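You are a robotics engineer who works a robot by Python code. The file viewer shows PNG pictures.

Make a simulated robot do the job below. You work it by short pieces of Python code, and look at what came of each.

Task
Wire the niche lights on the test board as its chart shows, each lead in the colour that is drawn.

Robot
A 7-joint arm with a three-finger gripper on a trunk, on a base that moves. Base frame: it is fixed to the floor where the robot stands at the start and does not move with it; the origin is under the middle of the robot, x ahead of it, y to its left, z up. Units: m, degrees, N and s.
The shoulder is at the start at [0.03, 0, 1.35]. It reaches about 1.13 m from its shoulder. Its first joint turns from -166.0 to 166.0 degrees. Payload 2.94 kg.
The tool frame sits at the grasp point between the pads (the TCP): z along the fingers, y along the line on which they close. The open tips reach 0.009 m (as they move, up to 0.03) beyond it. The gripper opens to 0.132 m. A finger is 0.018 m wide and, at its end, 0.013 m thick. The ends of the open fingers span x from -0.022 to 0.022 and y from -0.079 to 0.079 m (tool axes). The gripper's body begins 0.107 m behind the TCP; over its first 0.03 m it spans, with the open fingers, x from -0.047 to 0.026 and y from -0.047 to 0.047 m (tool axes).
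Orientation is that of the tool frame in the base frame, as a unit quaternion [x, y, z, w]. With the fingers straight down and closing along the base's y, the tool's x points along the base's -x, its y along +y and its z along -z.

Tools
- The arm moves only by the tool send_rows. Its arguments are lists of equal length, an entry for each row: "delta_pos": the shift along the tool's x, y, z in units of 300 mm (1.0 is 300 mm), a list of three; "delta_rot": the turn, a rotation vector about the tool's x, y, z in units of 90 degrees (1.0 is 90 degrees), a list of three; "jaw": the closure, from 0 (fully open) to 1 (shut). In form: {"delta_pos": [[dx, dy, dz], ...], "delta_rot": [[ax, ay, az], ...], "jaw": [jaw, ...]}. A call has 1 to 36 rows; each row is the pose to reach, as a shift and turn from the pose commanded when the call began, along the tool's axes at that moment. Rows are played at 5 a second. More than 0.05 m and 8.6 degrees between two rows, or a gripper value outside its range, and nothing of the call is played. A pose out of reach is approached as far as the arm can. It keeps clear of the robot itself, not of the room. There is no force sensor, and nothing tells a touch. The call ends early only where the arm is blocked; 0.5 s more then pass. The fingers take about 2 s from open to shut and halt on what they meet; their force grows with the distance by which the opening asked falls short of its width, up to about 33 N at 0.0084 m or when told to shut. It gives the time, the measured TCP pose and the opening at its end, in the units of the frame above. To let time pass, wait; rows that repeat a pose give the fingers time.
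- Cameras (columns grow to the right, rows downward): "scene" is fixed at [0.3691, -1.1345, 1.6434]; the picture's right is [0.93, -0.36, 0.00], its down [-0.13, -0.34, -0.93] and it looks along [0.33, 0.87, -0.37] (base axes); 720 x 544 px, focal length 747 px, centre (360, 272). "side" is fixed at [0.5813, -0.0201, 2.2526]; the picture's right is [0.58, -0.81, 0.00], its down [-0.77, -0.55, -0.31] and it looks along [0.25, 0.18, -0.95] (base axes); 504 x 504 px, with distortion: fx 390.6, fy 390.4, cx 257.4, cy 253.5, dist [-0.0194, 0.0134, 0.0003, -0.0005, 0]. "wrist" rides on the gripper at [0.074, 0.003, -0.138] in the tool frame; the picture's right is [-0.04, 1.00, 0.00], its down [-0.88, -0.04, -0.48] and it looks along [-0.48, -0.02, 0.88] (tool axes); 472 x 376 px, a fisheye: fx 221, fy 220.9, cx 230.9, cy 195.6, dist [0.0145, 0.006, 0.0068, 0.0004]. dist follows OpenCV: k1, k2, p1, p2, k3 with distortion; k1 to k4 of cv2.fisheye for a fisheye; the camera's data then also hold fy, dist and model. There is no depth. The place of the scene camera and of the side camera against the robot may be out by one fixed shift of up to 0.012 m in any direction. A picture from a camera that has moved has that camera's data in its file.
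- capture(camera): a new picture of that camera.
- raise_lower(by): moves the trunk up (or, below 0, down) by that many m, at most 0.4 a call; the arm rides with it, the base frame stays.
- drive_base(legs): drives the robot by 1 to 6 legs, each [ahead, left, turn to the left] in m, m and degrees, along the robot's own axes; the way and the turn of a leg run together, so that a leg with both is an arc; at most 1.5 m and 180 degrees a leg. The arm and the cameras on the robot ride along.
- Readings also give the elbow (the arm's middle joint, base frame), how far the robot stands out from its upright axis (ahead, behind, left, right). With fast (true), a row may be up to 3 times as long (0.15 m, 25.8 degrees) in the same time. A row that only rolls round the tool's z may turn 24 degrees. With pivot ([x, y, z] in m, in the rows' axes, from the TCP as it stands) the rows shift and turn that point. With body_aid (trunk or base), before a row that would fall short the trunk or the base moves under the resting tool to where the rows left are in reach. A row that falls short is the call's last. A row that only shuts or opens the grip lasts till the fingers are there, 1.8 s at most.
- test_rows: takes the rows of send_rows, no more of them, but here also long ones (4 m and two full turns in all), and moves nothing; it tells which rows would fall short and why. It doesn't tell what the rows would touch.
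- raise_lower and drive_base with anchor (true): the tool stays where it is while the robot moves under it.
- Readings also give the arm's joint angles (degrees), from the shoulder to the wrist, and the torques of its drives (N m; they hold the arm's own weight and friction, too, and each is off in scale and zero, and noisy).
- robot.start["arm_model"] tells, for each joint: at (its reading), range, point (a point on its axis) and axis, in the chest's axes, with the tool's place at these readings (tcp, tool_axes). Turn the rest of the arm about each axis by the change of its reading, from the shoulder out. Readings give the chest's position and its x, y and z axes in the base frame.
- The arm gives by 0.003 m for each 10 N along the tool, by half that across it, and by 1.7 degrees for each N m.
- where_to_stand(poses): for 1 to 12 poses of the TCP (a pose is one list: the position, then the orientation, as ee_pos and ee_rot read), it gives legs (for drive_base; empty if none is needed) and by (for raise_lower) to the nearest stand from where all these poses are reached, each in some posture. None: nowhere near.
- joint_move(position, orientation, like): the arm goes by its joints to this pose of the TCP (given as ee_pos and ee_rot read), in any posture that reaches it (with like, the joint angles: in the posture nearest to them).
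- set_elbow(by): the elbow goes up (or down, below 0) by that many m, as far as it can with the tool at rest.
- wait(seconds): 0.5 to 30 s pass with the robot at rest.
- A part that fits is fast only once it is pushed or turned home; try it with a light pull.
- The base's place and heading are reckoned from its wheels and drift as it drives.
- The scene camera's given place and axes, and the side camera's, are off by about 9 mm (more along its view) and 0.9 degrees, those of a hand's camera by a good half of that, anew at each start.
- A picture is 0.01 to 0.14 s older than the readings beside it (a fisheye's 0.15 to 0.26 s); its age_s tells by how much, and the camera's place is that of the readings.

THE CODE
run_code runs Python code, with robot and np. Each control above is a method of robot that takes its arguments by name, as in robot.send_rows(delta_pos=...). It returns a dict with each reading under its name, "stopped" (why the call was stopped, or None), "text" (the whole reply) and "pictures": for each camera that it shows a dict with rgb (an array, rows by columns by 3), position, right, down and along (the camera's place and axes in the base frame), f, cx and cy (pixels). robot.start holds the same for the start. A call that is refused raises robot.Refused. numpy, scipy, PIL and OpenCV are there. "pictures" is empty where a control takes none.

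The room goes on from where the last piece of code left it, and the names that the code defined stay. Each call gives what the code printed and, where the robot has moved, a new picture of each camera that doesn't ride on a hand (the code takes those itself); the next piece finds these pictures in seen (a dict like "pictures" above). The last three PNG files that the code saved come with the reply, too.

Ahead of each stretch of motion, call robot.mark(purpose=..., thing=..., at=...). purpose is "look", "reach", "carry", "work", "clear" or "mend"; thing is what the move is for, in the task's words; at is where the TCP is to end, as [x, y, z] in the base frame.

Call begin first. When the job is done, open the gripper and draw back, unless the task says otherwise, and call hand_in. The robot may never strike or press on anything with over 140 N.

Request:
begin()

```text
The code runs in /workdir/runs/start0.
time: 0.0
ee_pos: [0.4674, -0.2621, 1.3711]
ee_rot: [0.0, 1.0, -0.001, -0.001]
gripper_width: 0.1321
joint angles: [31.0, -2.8, 24.1, 91.8, 0.1, 66.7, -31.1]
joint torques: [0.68, -25.79, -29.69, -12.55, 0.13, 0.22, 0.0]
elbow: [0.1245, -0.0545, 1.7663]
trunk travel left (down, up): [-0.414, 0.126]
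robot x, y, heading: [-0.0001, 0.0021, 0.3]
stands out: [0.529, 0.27, 0.271, 0.35]
chest position: [0.0048, -0.0011, 1.3491]
chest axes: [[1.0, 0.0, -0.0032], [0.0, 1.0, 0.0007], [0.0032, -0.0007, 1.0]]
at 0 s; pictures: scene, side
```

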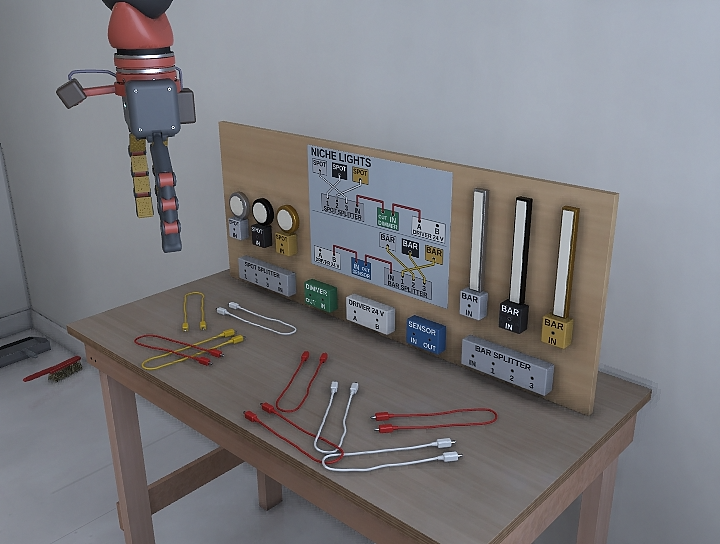

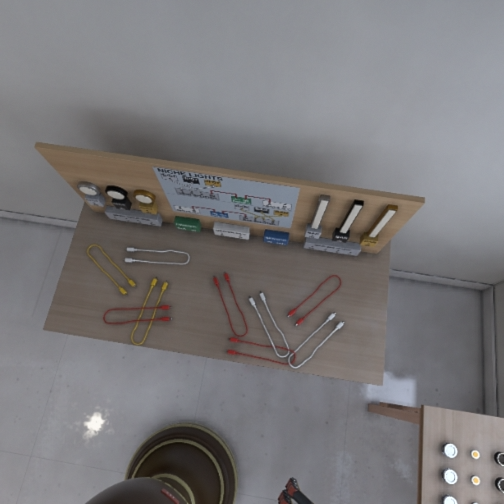

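```python
from PIL import Image
import cv2, json
print(robot.start.keys())
for k,v in robot.start.items():
    if k not in('pictures','text'): print(k, v)
for c,p in robot.start['pictures'].items():
    print(c,{k:v for k,v in p.items() if k!='rgb'})
def save(name,arr,box=None,s=1):
    im=Image.fromarray(arr)
    if box: im=im.crop(box)
    if s!=1: im=im.resize((int(im.width*s),int(im.height*s)),Image.LANCZOS)
    im.save(name)
P0=robot.start['pictures']
save('a.png',P0['scene']['rgb'],(290,130,470,320),6)
save('b.png',P0['side']['rgb'],(30,130,430,400),3.5)
w=robot.capture(camera='wrist')
print(w.keys(), w['pictures'].keys())
save('c.png',w['pictures']['wrist']['rgb'],None,2)
print({k:v for k,v in w['pictures']['wrist'].items() if k!='rgb'})
```

```text
dict_keys(['stopped', 'text', 'time', 'ee_pos', 'ee_rot', 'gripper_width', 'joint angles', 'joint torques', 'elbow', 'trunk travel left (down, up)', 'robot x, y, heading', 'stands out', 'chest position', 'chest axes', 'pictures', 'arm_model'])
stopped None
time 0.0
ee_pos [0.4674, -0.2621, 1.3711]
ee_rot [0.0, 1.0, -0.001, -0.001]
gripper_width 0.1321
joint angles [31.0, -2.8, 24.1, 91.8, 0.1, 66.7, -31.1]
joint torques [0.68, -25.79, -29.69, -12.55, 0.13, 0.22, 0.0]
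elbow [0.1245, -0.0545, 1.7663]
trunk travel left (down, up) [-0.414, 0.126]
robot x, y, heading [-0.0001, 0.0021, 0.3]
stands out [0.529, 0.27, 0.271, 0.35]
chest position [0.0048, -0.0011, 1.3491]
chest axes [[1.0, 0.0, -0.0032], [0.0, 1.0, 0.0007], [0.0032, -0.0007, 1.0]]
arm_model {'at': [31.03, -2.77, 24.12, 91.79, 0.07, 66.74, -31.06], 'range': [[-164.0, 164.0], [-84.0, 118.0], [-26.0, 95.0], [2.0, 147.0], [-164.0, 164.0], [-115.0, 115.0], [-172.0, 172.0]], 'point': [[0.0262, 0.0008, -0.1768], [0.0256, 0.0009, 0.0012], [0.0156, 0.0066, 0.2245], [0.118, -0.0552, 0.4179], [0.2361, -0.1262, 0.4047], [0.4576, -0.2593, 0.2951], [0.458, -0.2594, 0.2251]], 'axis': [[0.0032, -0.0007, -1.0], [0.5155, 0.8569, 0.0011], [0.5155, 0.8569, 0.0011], [0.5155, 0.8569, 0.0011], [0.7892, -0.4742, -0.3903], [0.5159, 0.8567, 0.0022], [0.0055, -0.0008, -1.0]], 'slides': [False, False, False, False, False, False, False], 'tcp': [0.4591, -0.2596, 0.0271], 'tool_axes': [[-1.0, -0.0001, -0.0055], [-0.0001, 1.0, -0.0008], [0.0055, -0.0008, -1.0]]}
scene {'position': array([ 0.3691, -1.1345,  1.6434]), 'right': array([ 0.9344, -0.3563,  0.    ]), 'down': array([-0.1303, -0.3417, -0.9307]), 'along': array([ 0.3316,  0.8696, -0.3657]), 'f': 747.3, 'cx': 360.0, 'cy': 272.0, 'age_s': 0.046}
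wrist {'position': array([ 0.3933, -0.2593,  1.5098]), 'right': array([4.270e-02, 9.991e-01, 9.000e-04]), 'down': array([ 0.8791, -0.038 ,  0.4752]), 'along': array([ 0.4748, -0.0195, -0.8799]), 'f': 221.0, 'cx': 230.9, 'cy': 195.6, 'fy': 220.9, 'dist': array([0.0145, 0.006 , 0.0068, 0.0004]), 'model': 'fisheye', 'age_s': 0.229}
side {'position': array([ 0.5813, -0.0201,  2.2526]), 'right': array([ 0.5814, -0.8136,  0.    ]), 'down': array([-0.773 , -0.5524, -0.3121]), 'along': array([ 0.2539,  0.1814, -0.9501]), 'f': 390.6, 'cx': 257.4, 'cy': 253.5, 'fy': 390.4, 'dist': array([-0.0194,  0.0134,  0.0003, -0.0005,  0.    ]), 'model': 'radial', 'age_s': 0.045}
dict_keys(['stopped', 'text', 'taken', 'pictures']) dict_keys(['wrist'])
{'position': array([ 0.3933, -0.2593,  1.5098]), 'right': array([4.270e-02, 9.991e-01, 9.000e-04]), 'down': array([ 0.8791, -0.038 ,  0.4752]), 'along': array([ 0.4748, -0.0195, -0.8799]), 'f': 221.0, 'cx': 230.9, 'cy': 195.6, 'fy': 220.9, 'dist': array([0.0145, 0.006 , 0.0068, 0.0004]), 'model': 'fisheye', 'age_s': 0.229}
at 0 s; pictures: a.png, b.png, c.png
```

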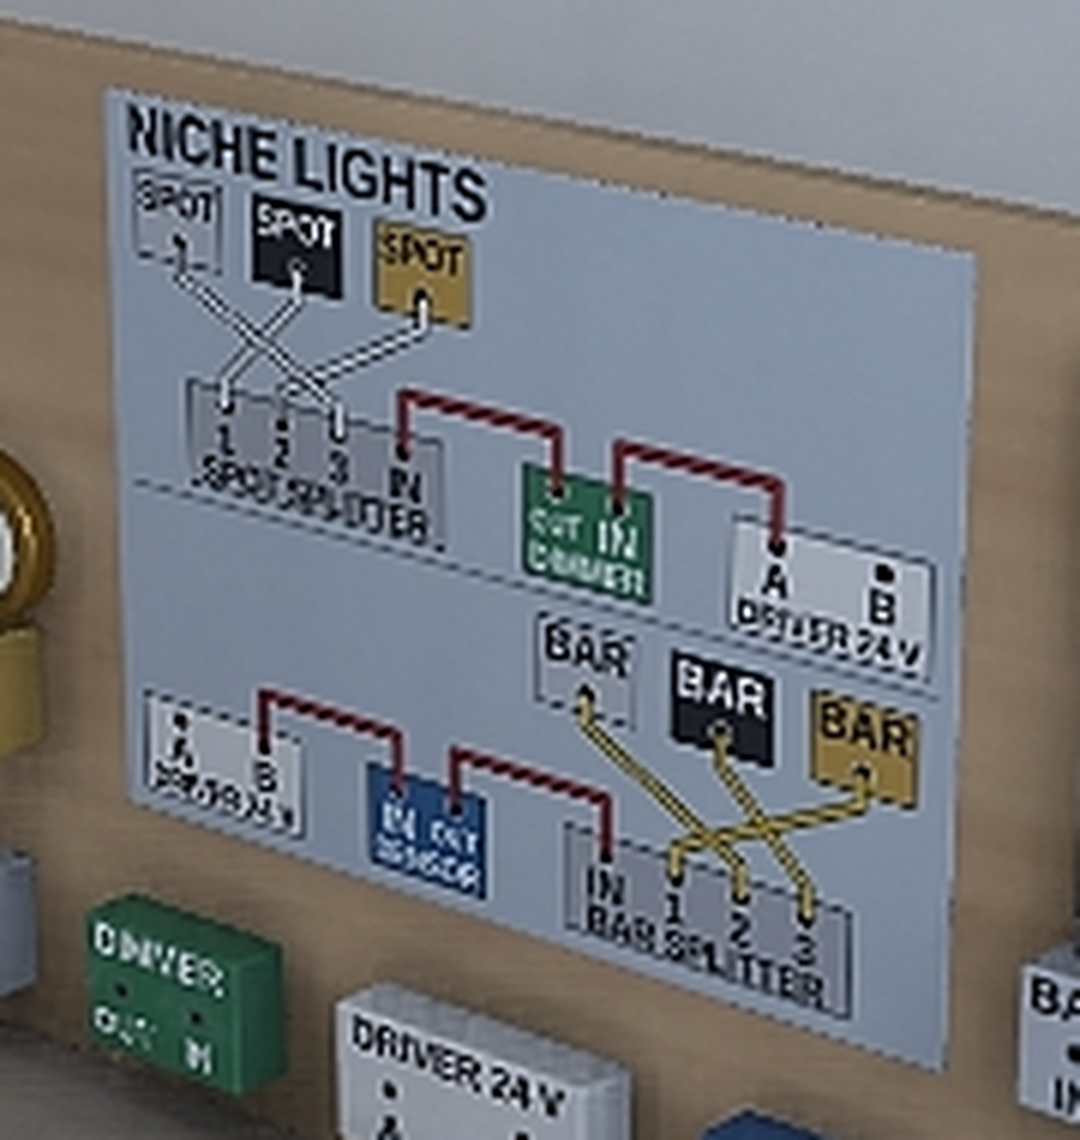

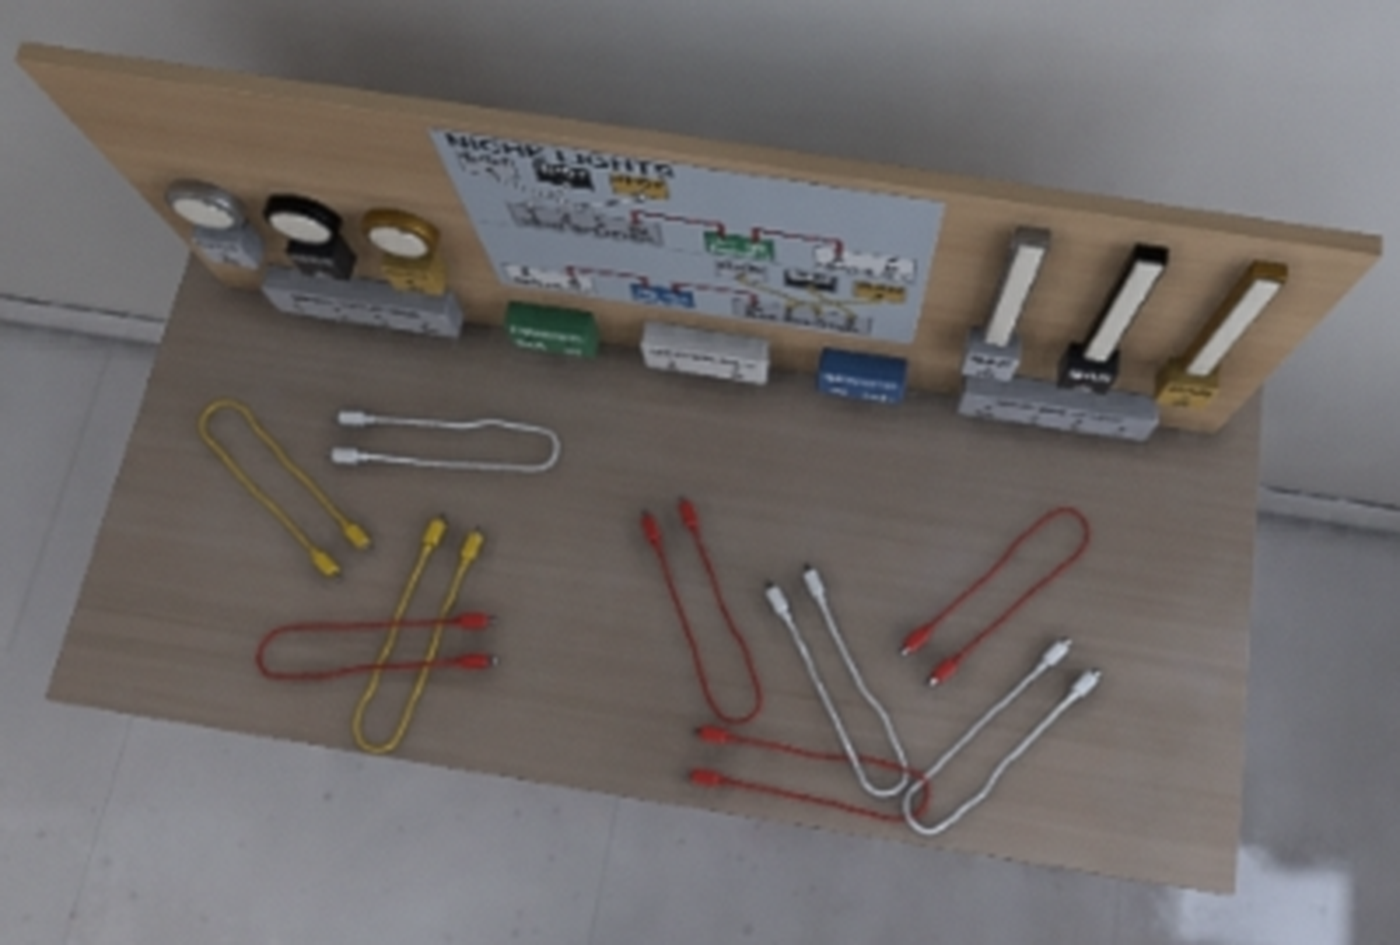

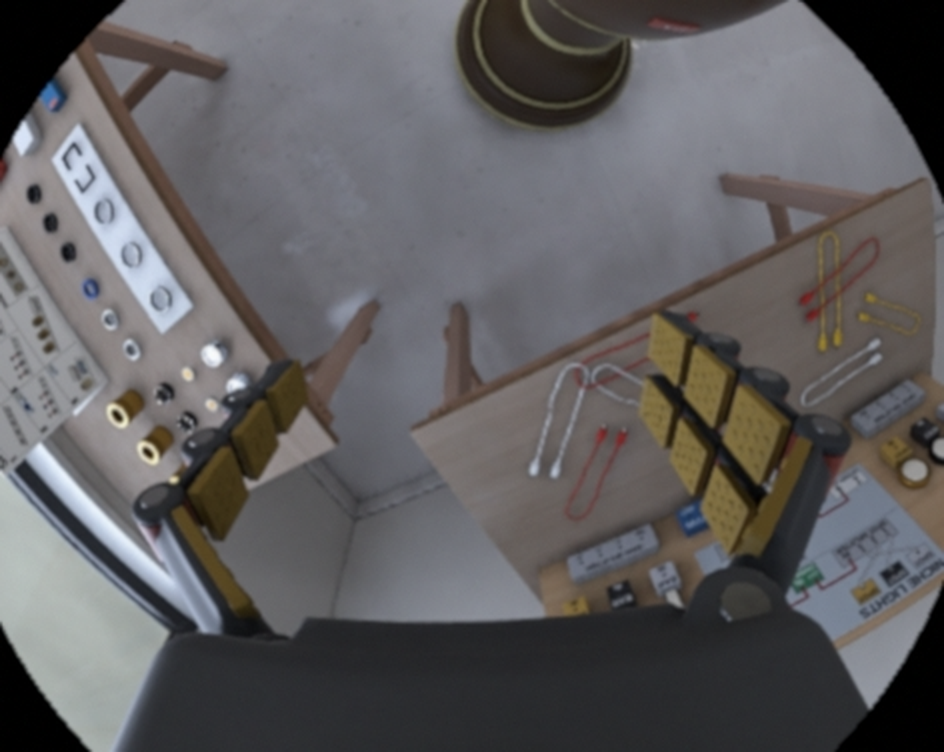

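```python
save('a.png',P0['scene']['rgb'],(40,270,380,480),4)
save('b.png',P0['scene']['rgb'],(360,220,460,310),12)
save('c.png',P0['side']['rgb'],None,2.5)
```

```text
at 0 s; pictures: a.png, b.png, c.png
```

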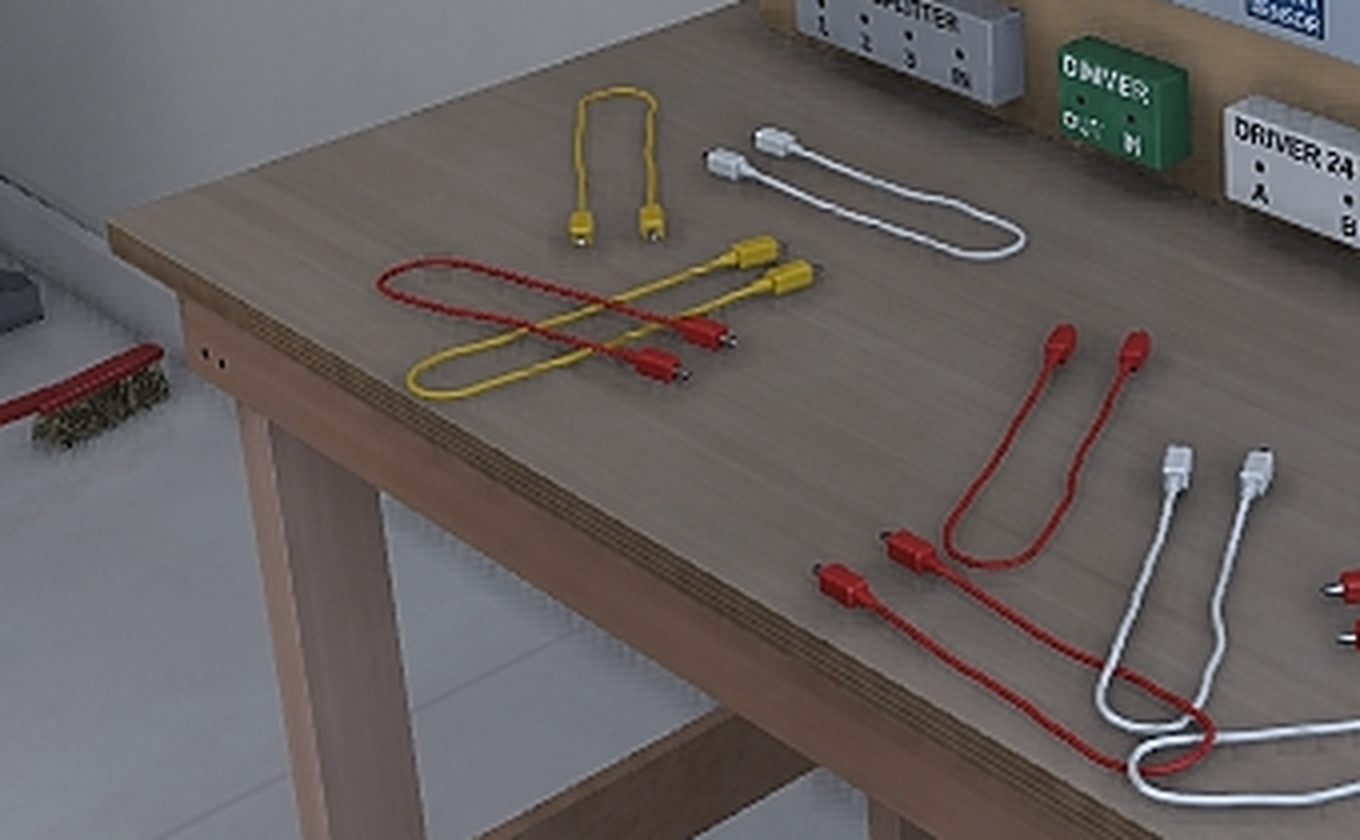

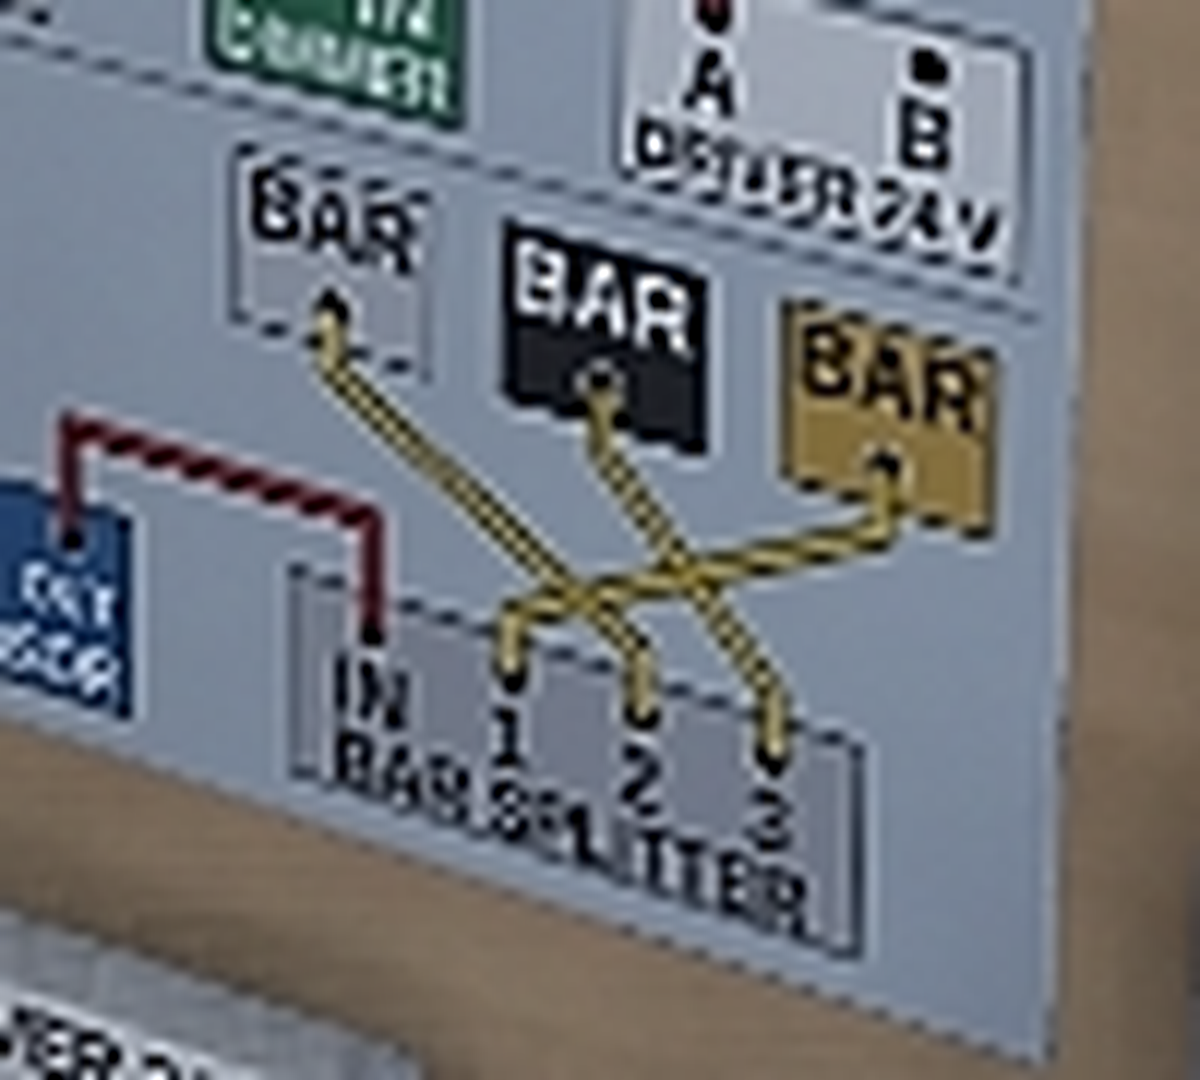

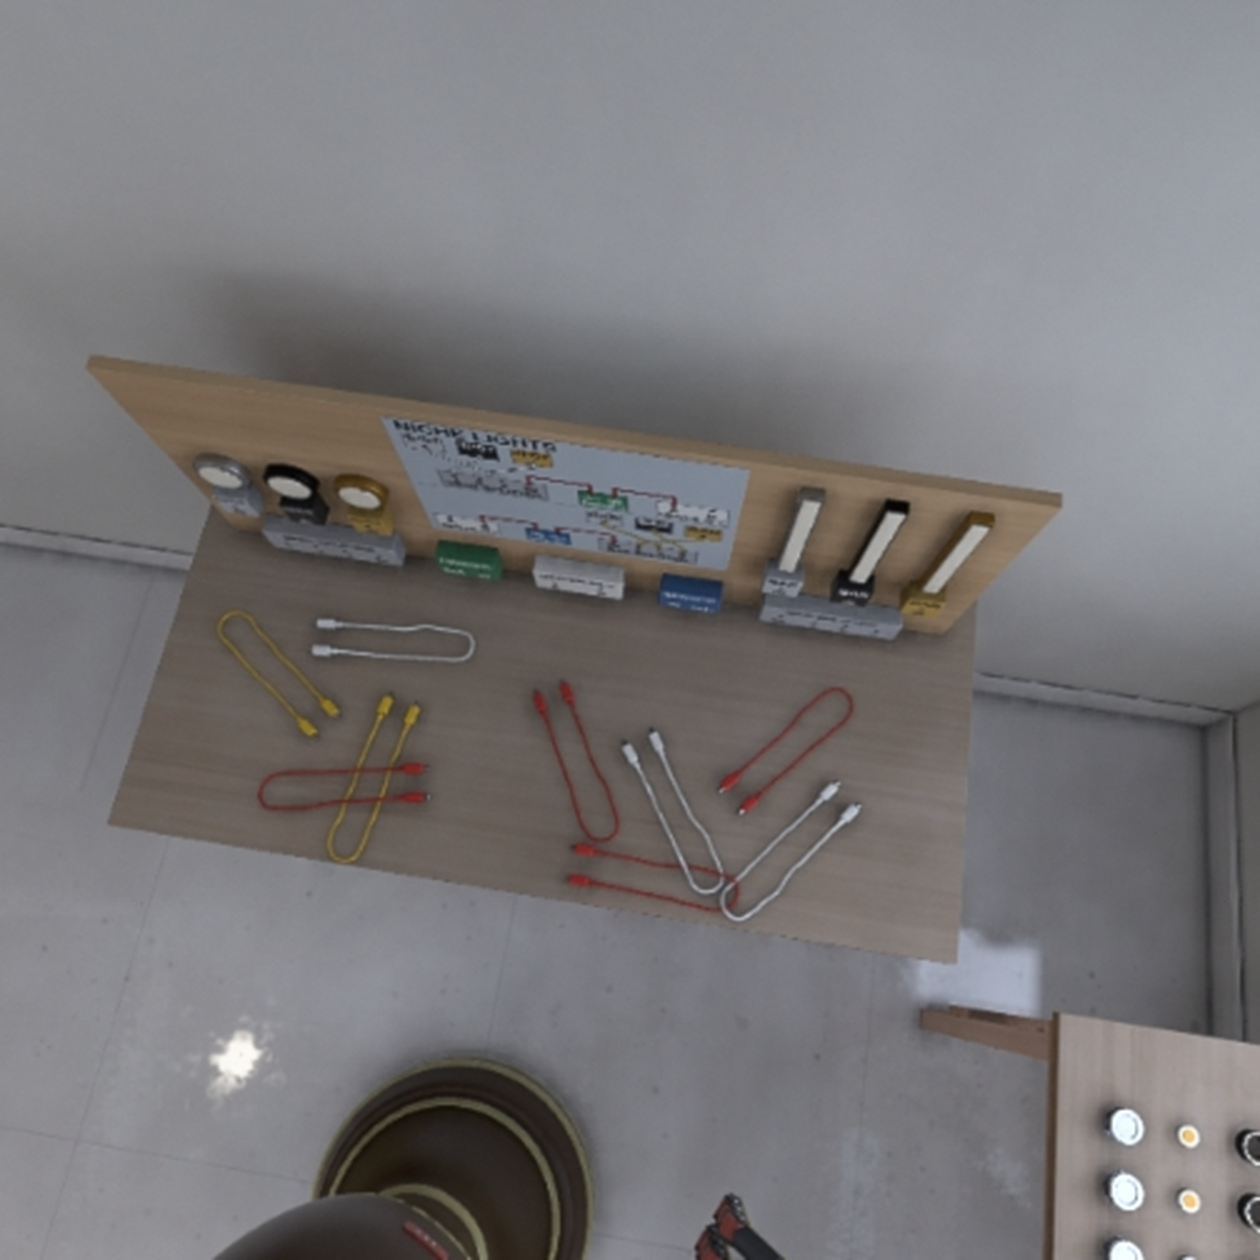

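```python
W0=P0['wrist']
save('a.png',W0['rgb'],(0,0,240,300),4.5)
save('b.png',W0['rgb'],(200,60,472,340),4.5)
save('c.png',P0['scene']['rgb'],None,2)
```

```text
at 0 s; pictures: a.png, b.png, c.png
```

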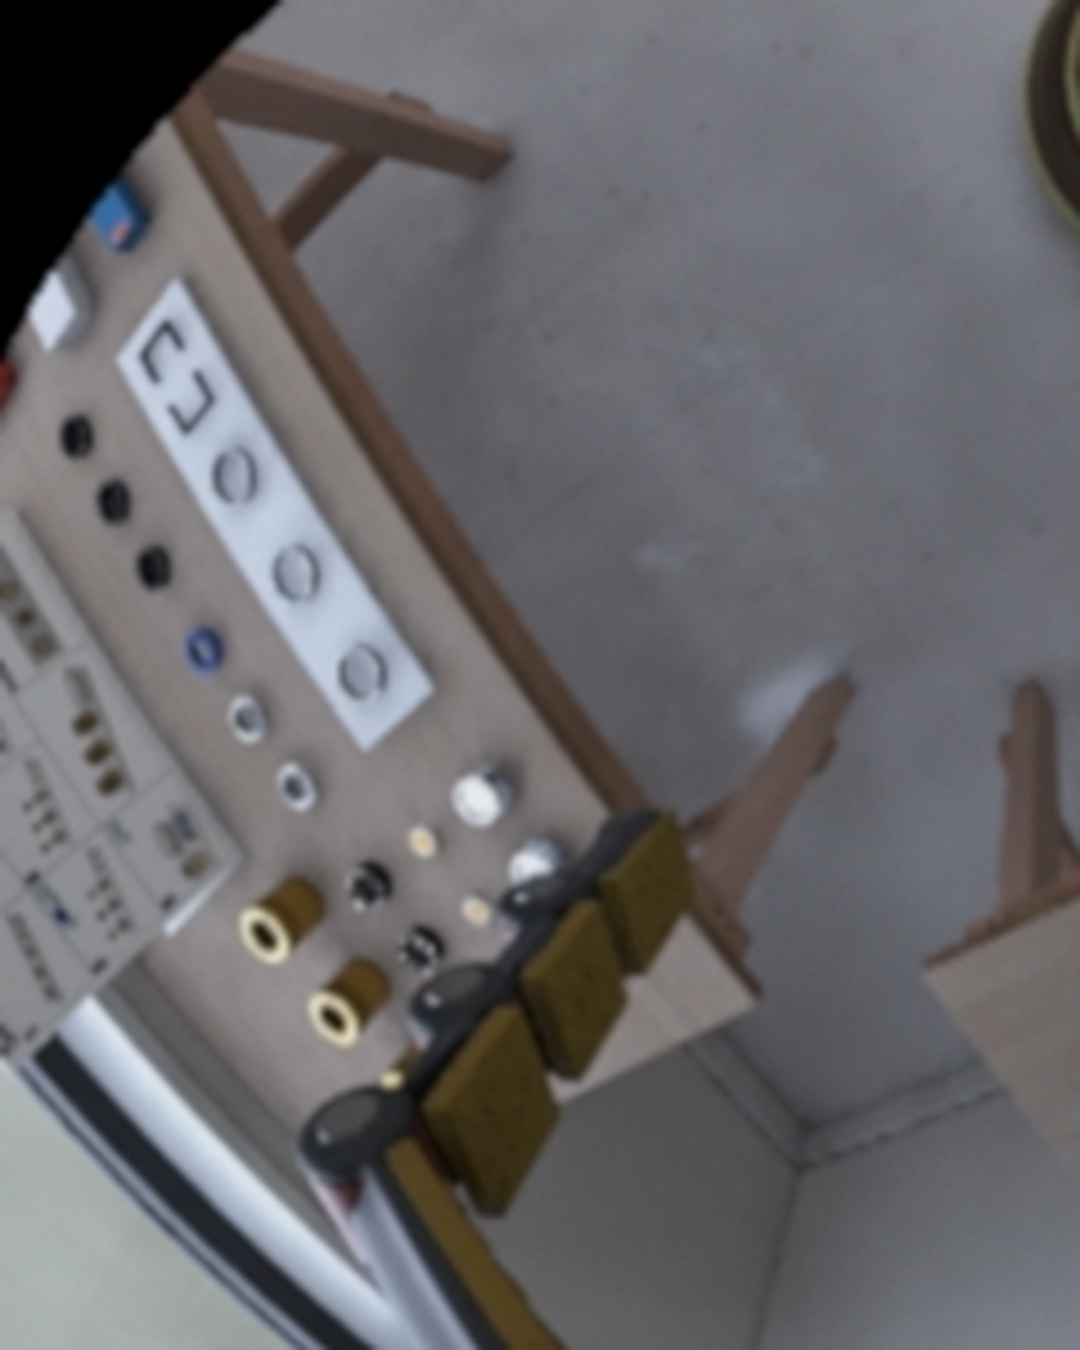

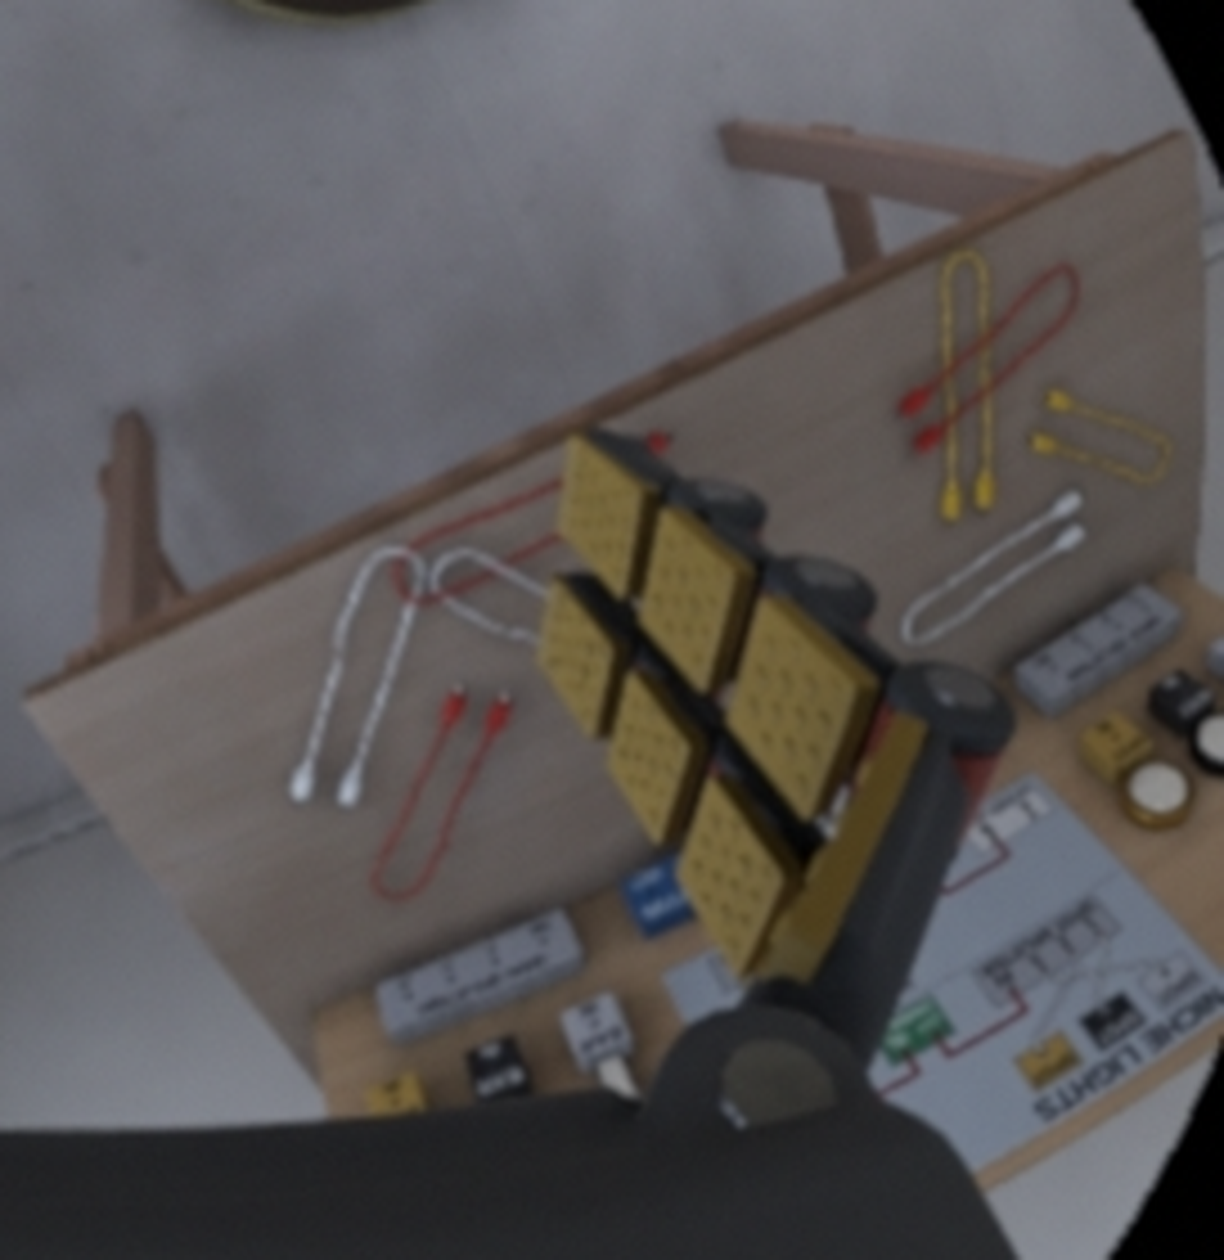

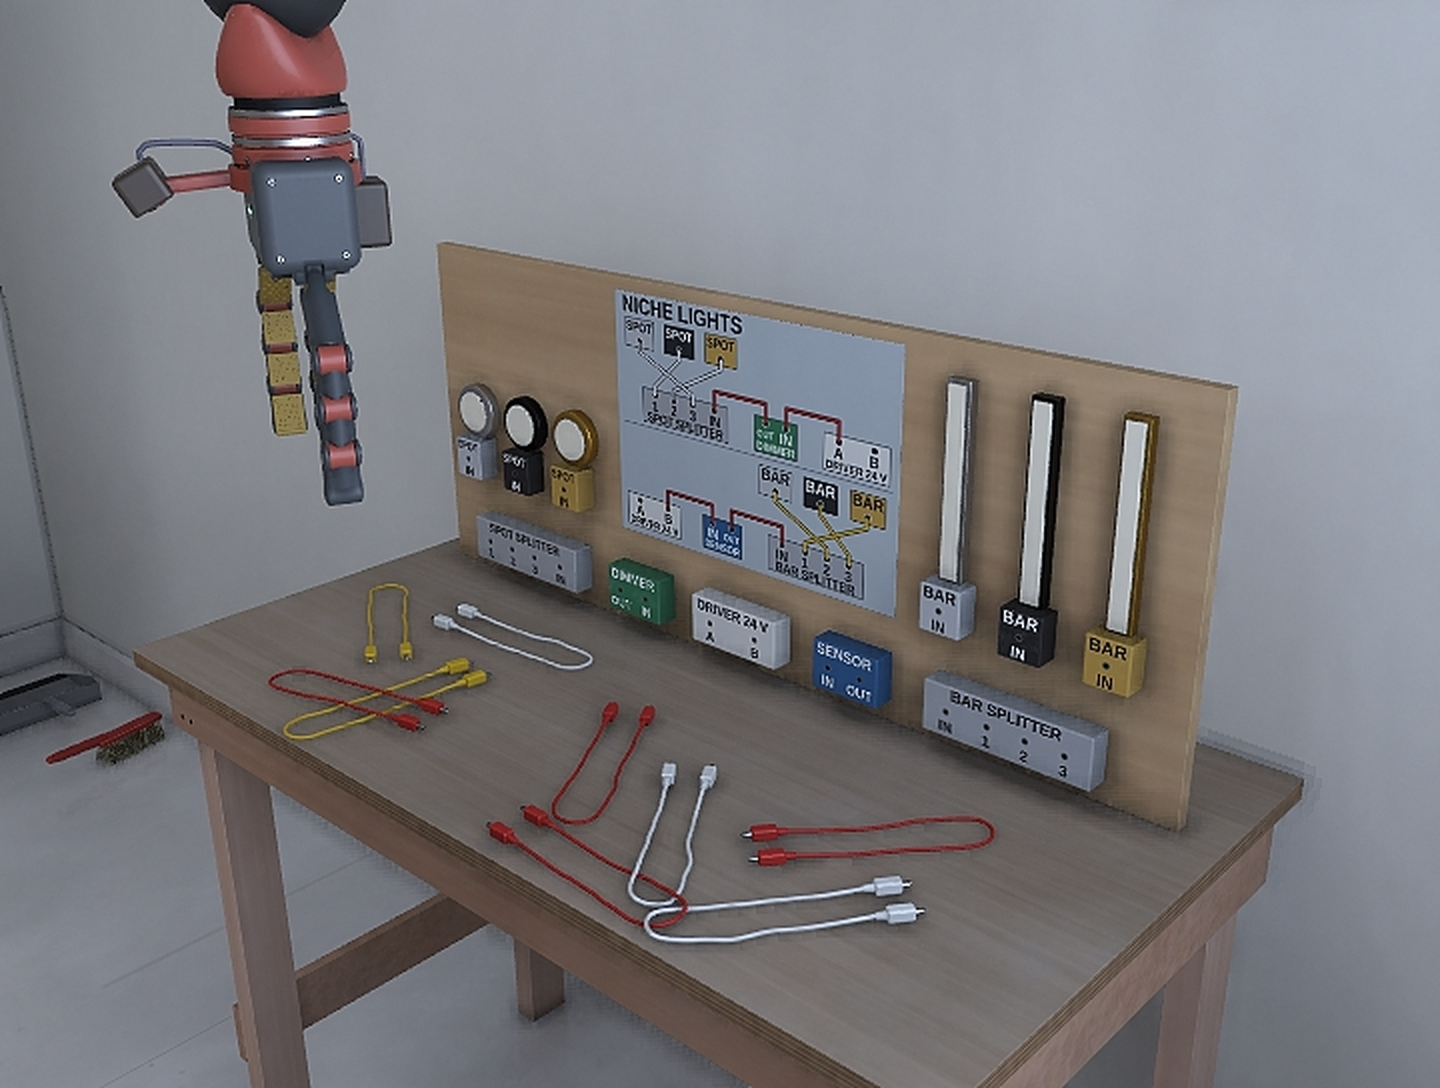

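```python
def ray(p,u,v):
    fy=p.get('fy',p['f'])
    x=(u-p['cx'])/p['f']; y=(v-p['cy'])/fy
    m=p.get('model')
    if m=='fisheye':
        td=np.hypot(x,y); k=p['dist']; t=td
        for _ in range(20):
            t=td/(1+k[0]*t**2+k[1]*t**4+k[2]*t**6+k[3]*t**8)
        s=np.sin(t)/max(td,1e-9); d=np.array([x*s,y*s,np.cos(t)])
    elif m=='radial':
        q=cv2.undistortPoints(np.array([[[x,y]]],float),np.eye(3),np.array(p['dist'],float))[0,0]
        d=np.array([q[0],q[1],1.])
    else: d=np.array([x,y,1.])
    d=d[0]*np.array(p['right'])+d[1]*np.array(p['down'])+d[2]*np.array(p['along'])
    return np.array(p['position'],float), d/np.linalg.norm(d)
def proj(p,X):
    X=np.asarray(X,float); sh=X.shape[:-1]; X=X.reshape(-1,3)-np.array(p['position'])
    c=np.stack([X@np.array(p['right']),X@np.array(p['down']),X@np.array(p['along'])],1)
    fy=p.get('fy',p['f']); m=p.get('model')
    if m=='fisheye':
        r=np.hypot(c[:,0],c[:,1]); t=np.arctan2(r,c[:,2]); k=p['dist']
        td=t*(1+k[0]*t**2+k[1]*t**4+k[2]*t**6+k[3]*t**8)
        x=c[:,0]*td/np.maximum(r,1e-9); y=c[:,1]*td/np.maximum(r,1e-9)
    else:
        x=c[:,0]/c[:,2]; y=c[:,1]/c[:,2]
        if m=='radial':
            k1,k2,p1,p2,k3=p['dist']; r2=x*x+y*y; g=1+k1*r2+k2*r2**2+k3*r2**3
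            x,y=x*g+2*p1*x*y+p2*(r2+2*x*x), y*g+p1*(r2+2*y*y)+2*p2*x*y
    return np.stack([x*p['f']+p['cx'],y*fy+p['cy']],1).reshape(*sh,2)
def tri(obs):
    A=np.zeros((3,3));b=np.zeros(3);R=[]
    for p,u,v in obs:
        o,d=ray(p,u,v);M=np.eye(3)-np.outer(d,d);A+=M;b+=M@o;R.append((o,M))
    X=np.linalg.solve(A,b)
    return X,[round(float(np.linalg.norm(M@(X-o))),4) for o,M in R]
np.set_printoptions(precision=4,suppress=True,linewidth=160)
S=P0['scene'];D=P0['side']
pts={'tableFL':((67,326),(43.5,329.5)),'boardTL':((219,122),(35,146)),'boardTR':((616,194),(423,202)),'boardBR':((590,414),(377,253)),
'chartTL':((307.5,145),(153,167)),'chartTR':((452.5,172),(299.5,188)),'chartBR':((447.5,308),(291.5,227.5)),'chartBL':((311.5,263),(173.5,211)),
'redplug':((381,416),(292,313)),'whiteplug':((451,457),(340,325.5)),'yel':((185,327),(123,291))}
for k,(a,b) in pts.items(): print(k,*tri([(S,*a),(D,*b)]))
src=np.float32([[307.5,145],[452.5,172],[447.5,308],[311.5,263]]);dst=np.float32([[20,20],[1220,20],[1220,1020],[20,1020]])
Hm=cv2.getPerspectiveTransform(src,dst)
save('a.png',cv2.warpPerspective(S['rgb'],Hm,(1240,1040),flags=cv2.INTER_CUBIC))
```

```text
tableFL [0.2818 0.7099 0.8336] [0.0047, 0.0047]
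boardTL [0.7323 0.8754 1.2858] [0.0005, 0.0005]
boardTR [ 1.2248 -0.1198  1.2933] [0.0057, 0.0057]
boardBR [ 1.2268 -0.1225  0.8527] [0.0067, 0.0067]
chartTL [0.8812 0.5595 1.2744] [0.0002, 0.0002]
chartTR [1.0684 0.1814 1.2785] [0.0025, 0.0025]
chartBR [1.072  0.1813 0.9775] [0.0019, 0.0019]
chartBL [0.8816 0.5611 0.9732] [0.0026, 0.0026]
redplug [0.8472 0.0141 0.8548] [0.0032, 0.0032]
whiteplug [ 0.9116 -0.1509  0.8529] [0.005, 0.005]
yel [0.5547 0.5646 0.8488] [0.0033, 0.0033]
at 0 s; pictures: a.png
```

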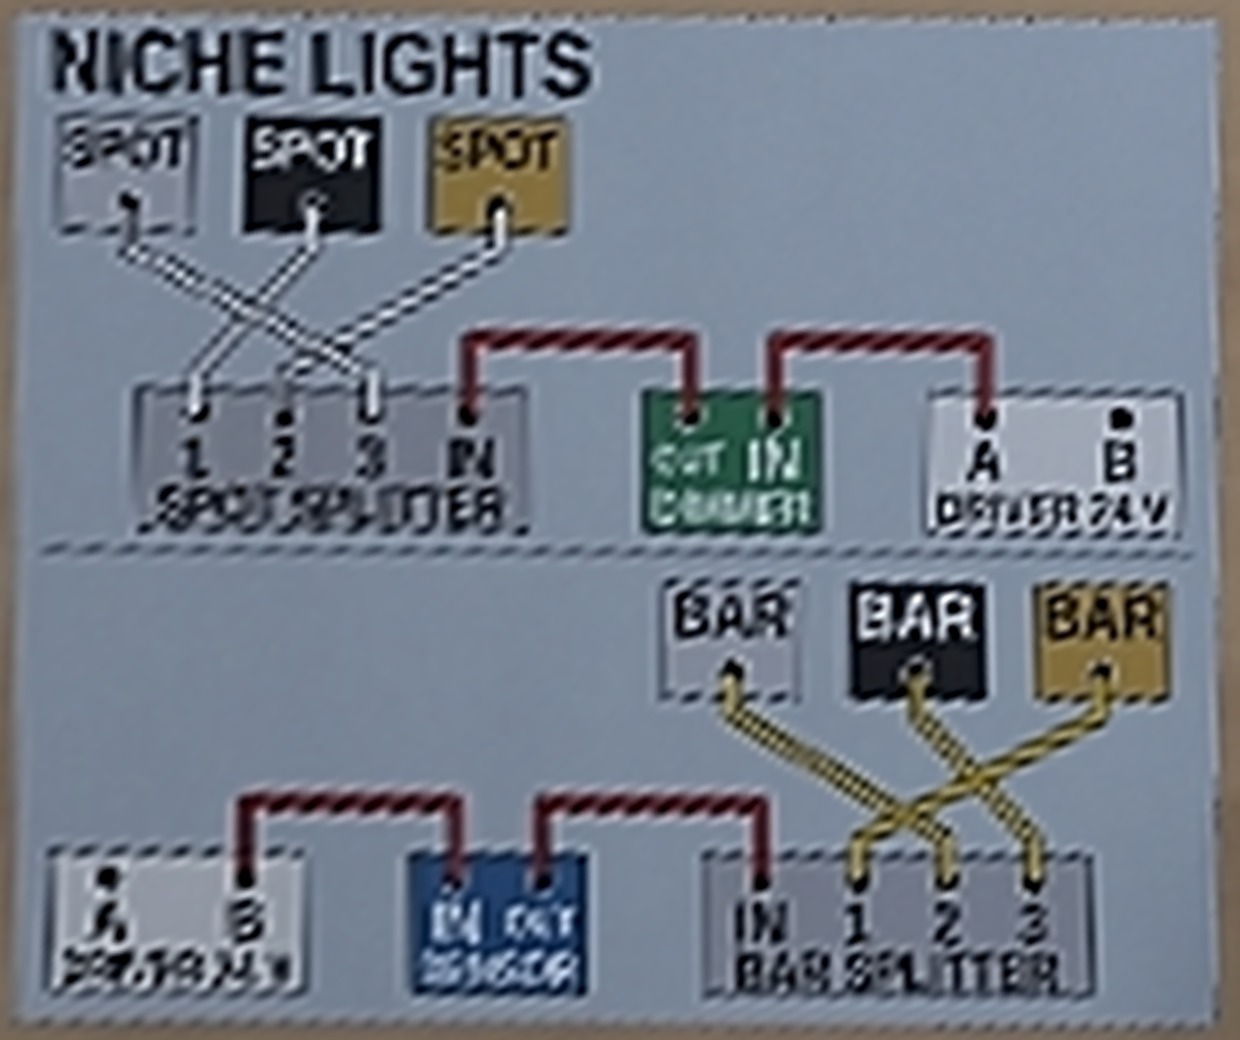

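```python
th=np.radians(26.3)
N=np.array([np.cos(th),np.sin(th),0]);L=np.array([-np.sin(th),np.cos(th),0]);Z=np.array([0,0,1.])
def B(n,l,z): return n*N+l*L+z*Z
def toB(X): X=np.asarray(X); return np.stack([X@N,X@L,X@Z],-1)
def topview(p,z,n0=0.5,n1=1.1,l0=-0.75,l1=0.55,res=0.001):
    ls=np.arange(l1,l0,-res);ns=np.arange(n1,n0,-res)
    G=ns[:,None,None]*N+ls[None,:,None]*L+z*Z
    uv=proj(p,G).astype(np.float32)
    return cv2.remap(p['rgb'],uv[...,0],uv[...,1],cv2.INTER_CUBIC)
save('a.png',np.vstack([topview(D,0.85),topview(S,0.85)]))
out=[]
for p in (S,D,W0):
    h=cv2.cvtColor(p['rgb'],cv2.COLOR_RGB2HSV)
    m=(h[...,0]>=20)&(h[...,0]<=35)&(h[...,1]>70)
    im=np.clip((p['rgb']/255.)**0.6*255,0,255).astype(np.uint8); im[m]=(255,0,255)
    o=np.zeros((544,im.shape[1],3),np.uint8);o[:im.shape[0]]=im;out.append(o)
save('b.png',np.hstack(out))
socks={'SP1':((245.3,270.5),None),'bIN':((472.7,356),(316,246.5))}
save('c.png',D['rgb'],(70,170,400,270),5)
```

```text
at 0 s; pictures: a.png, b.png, c.png
```

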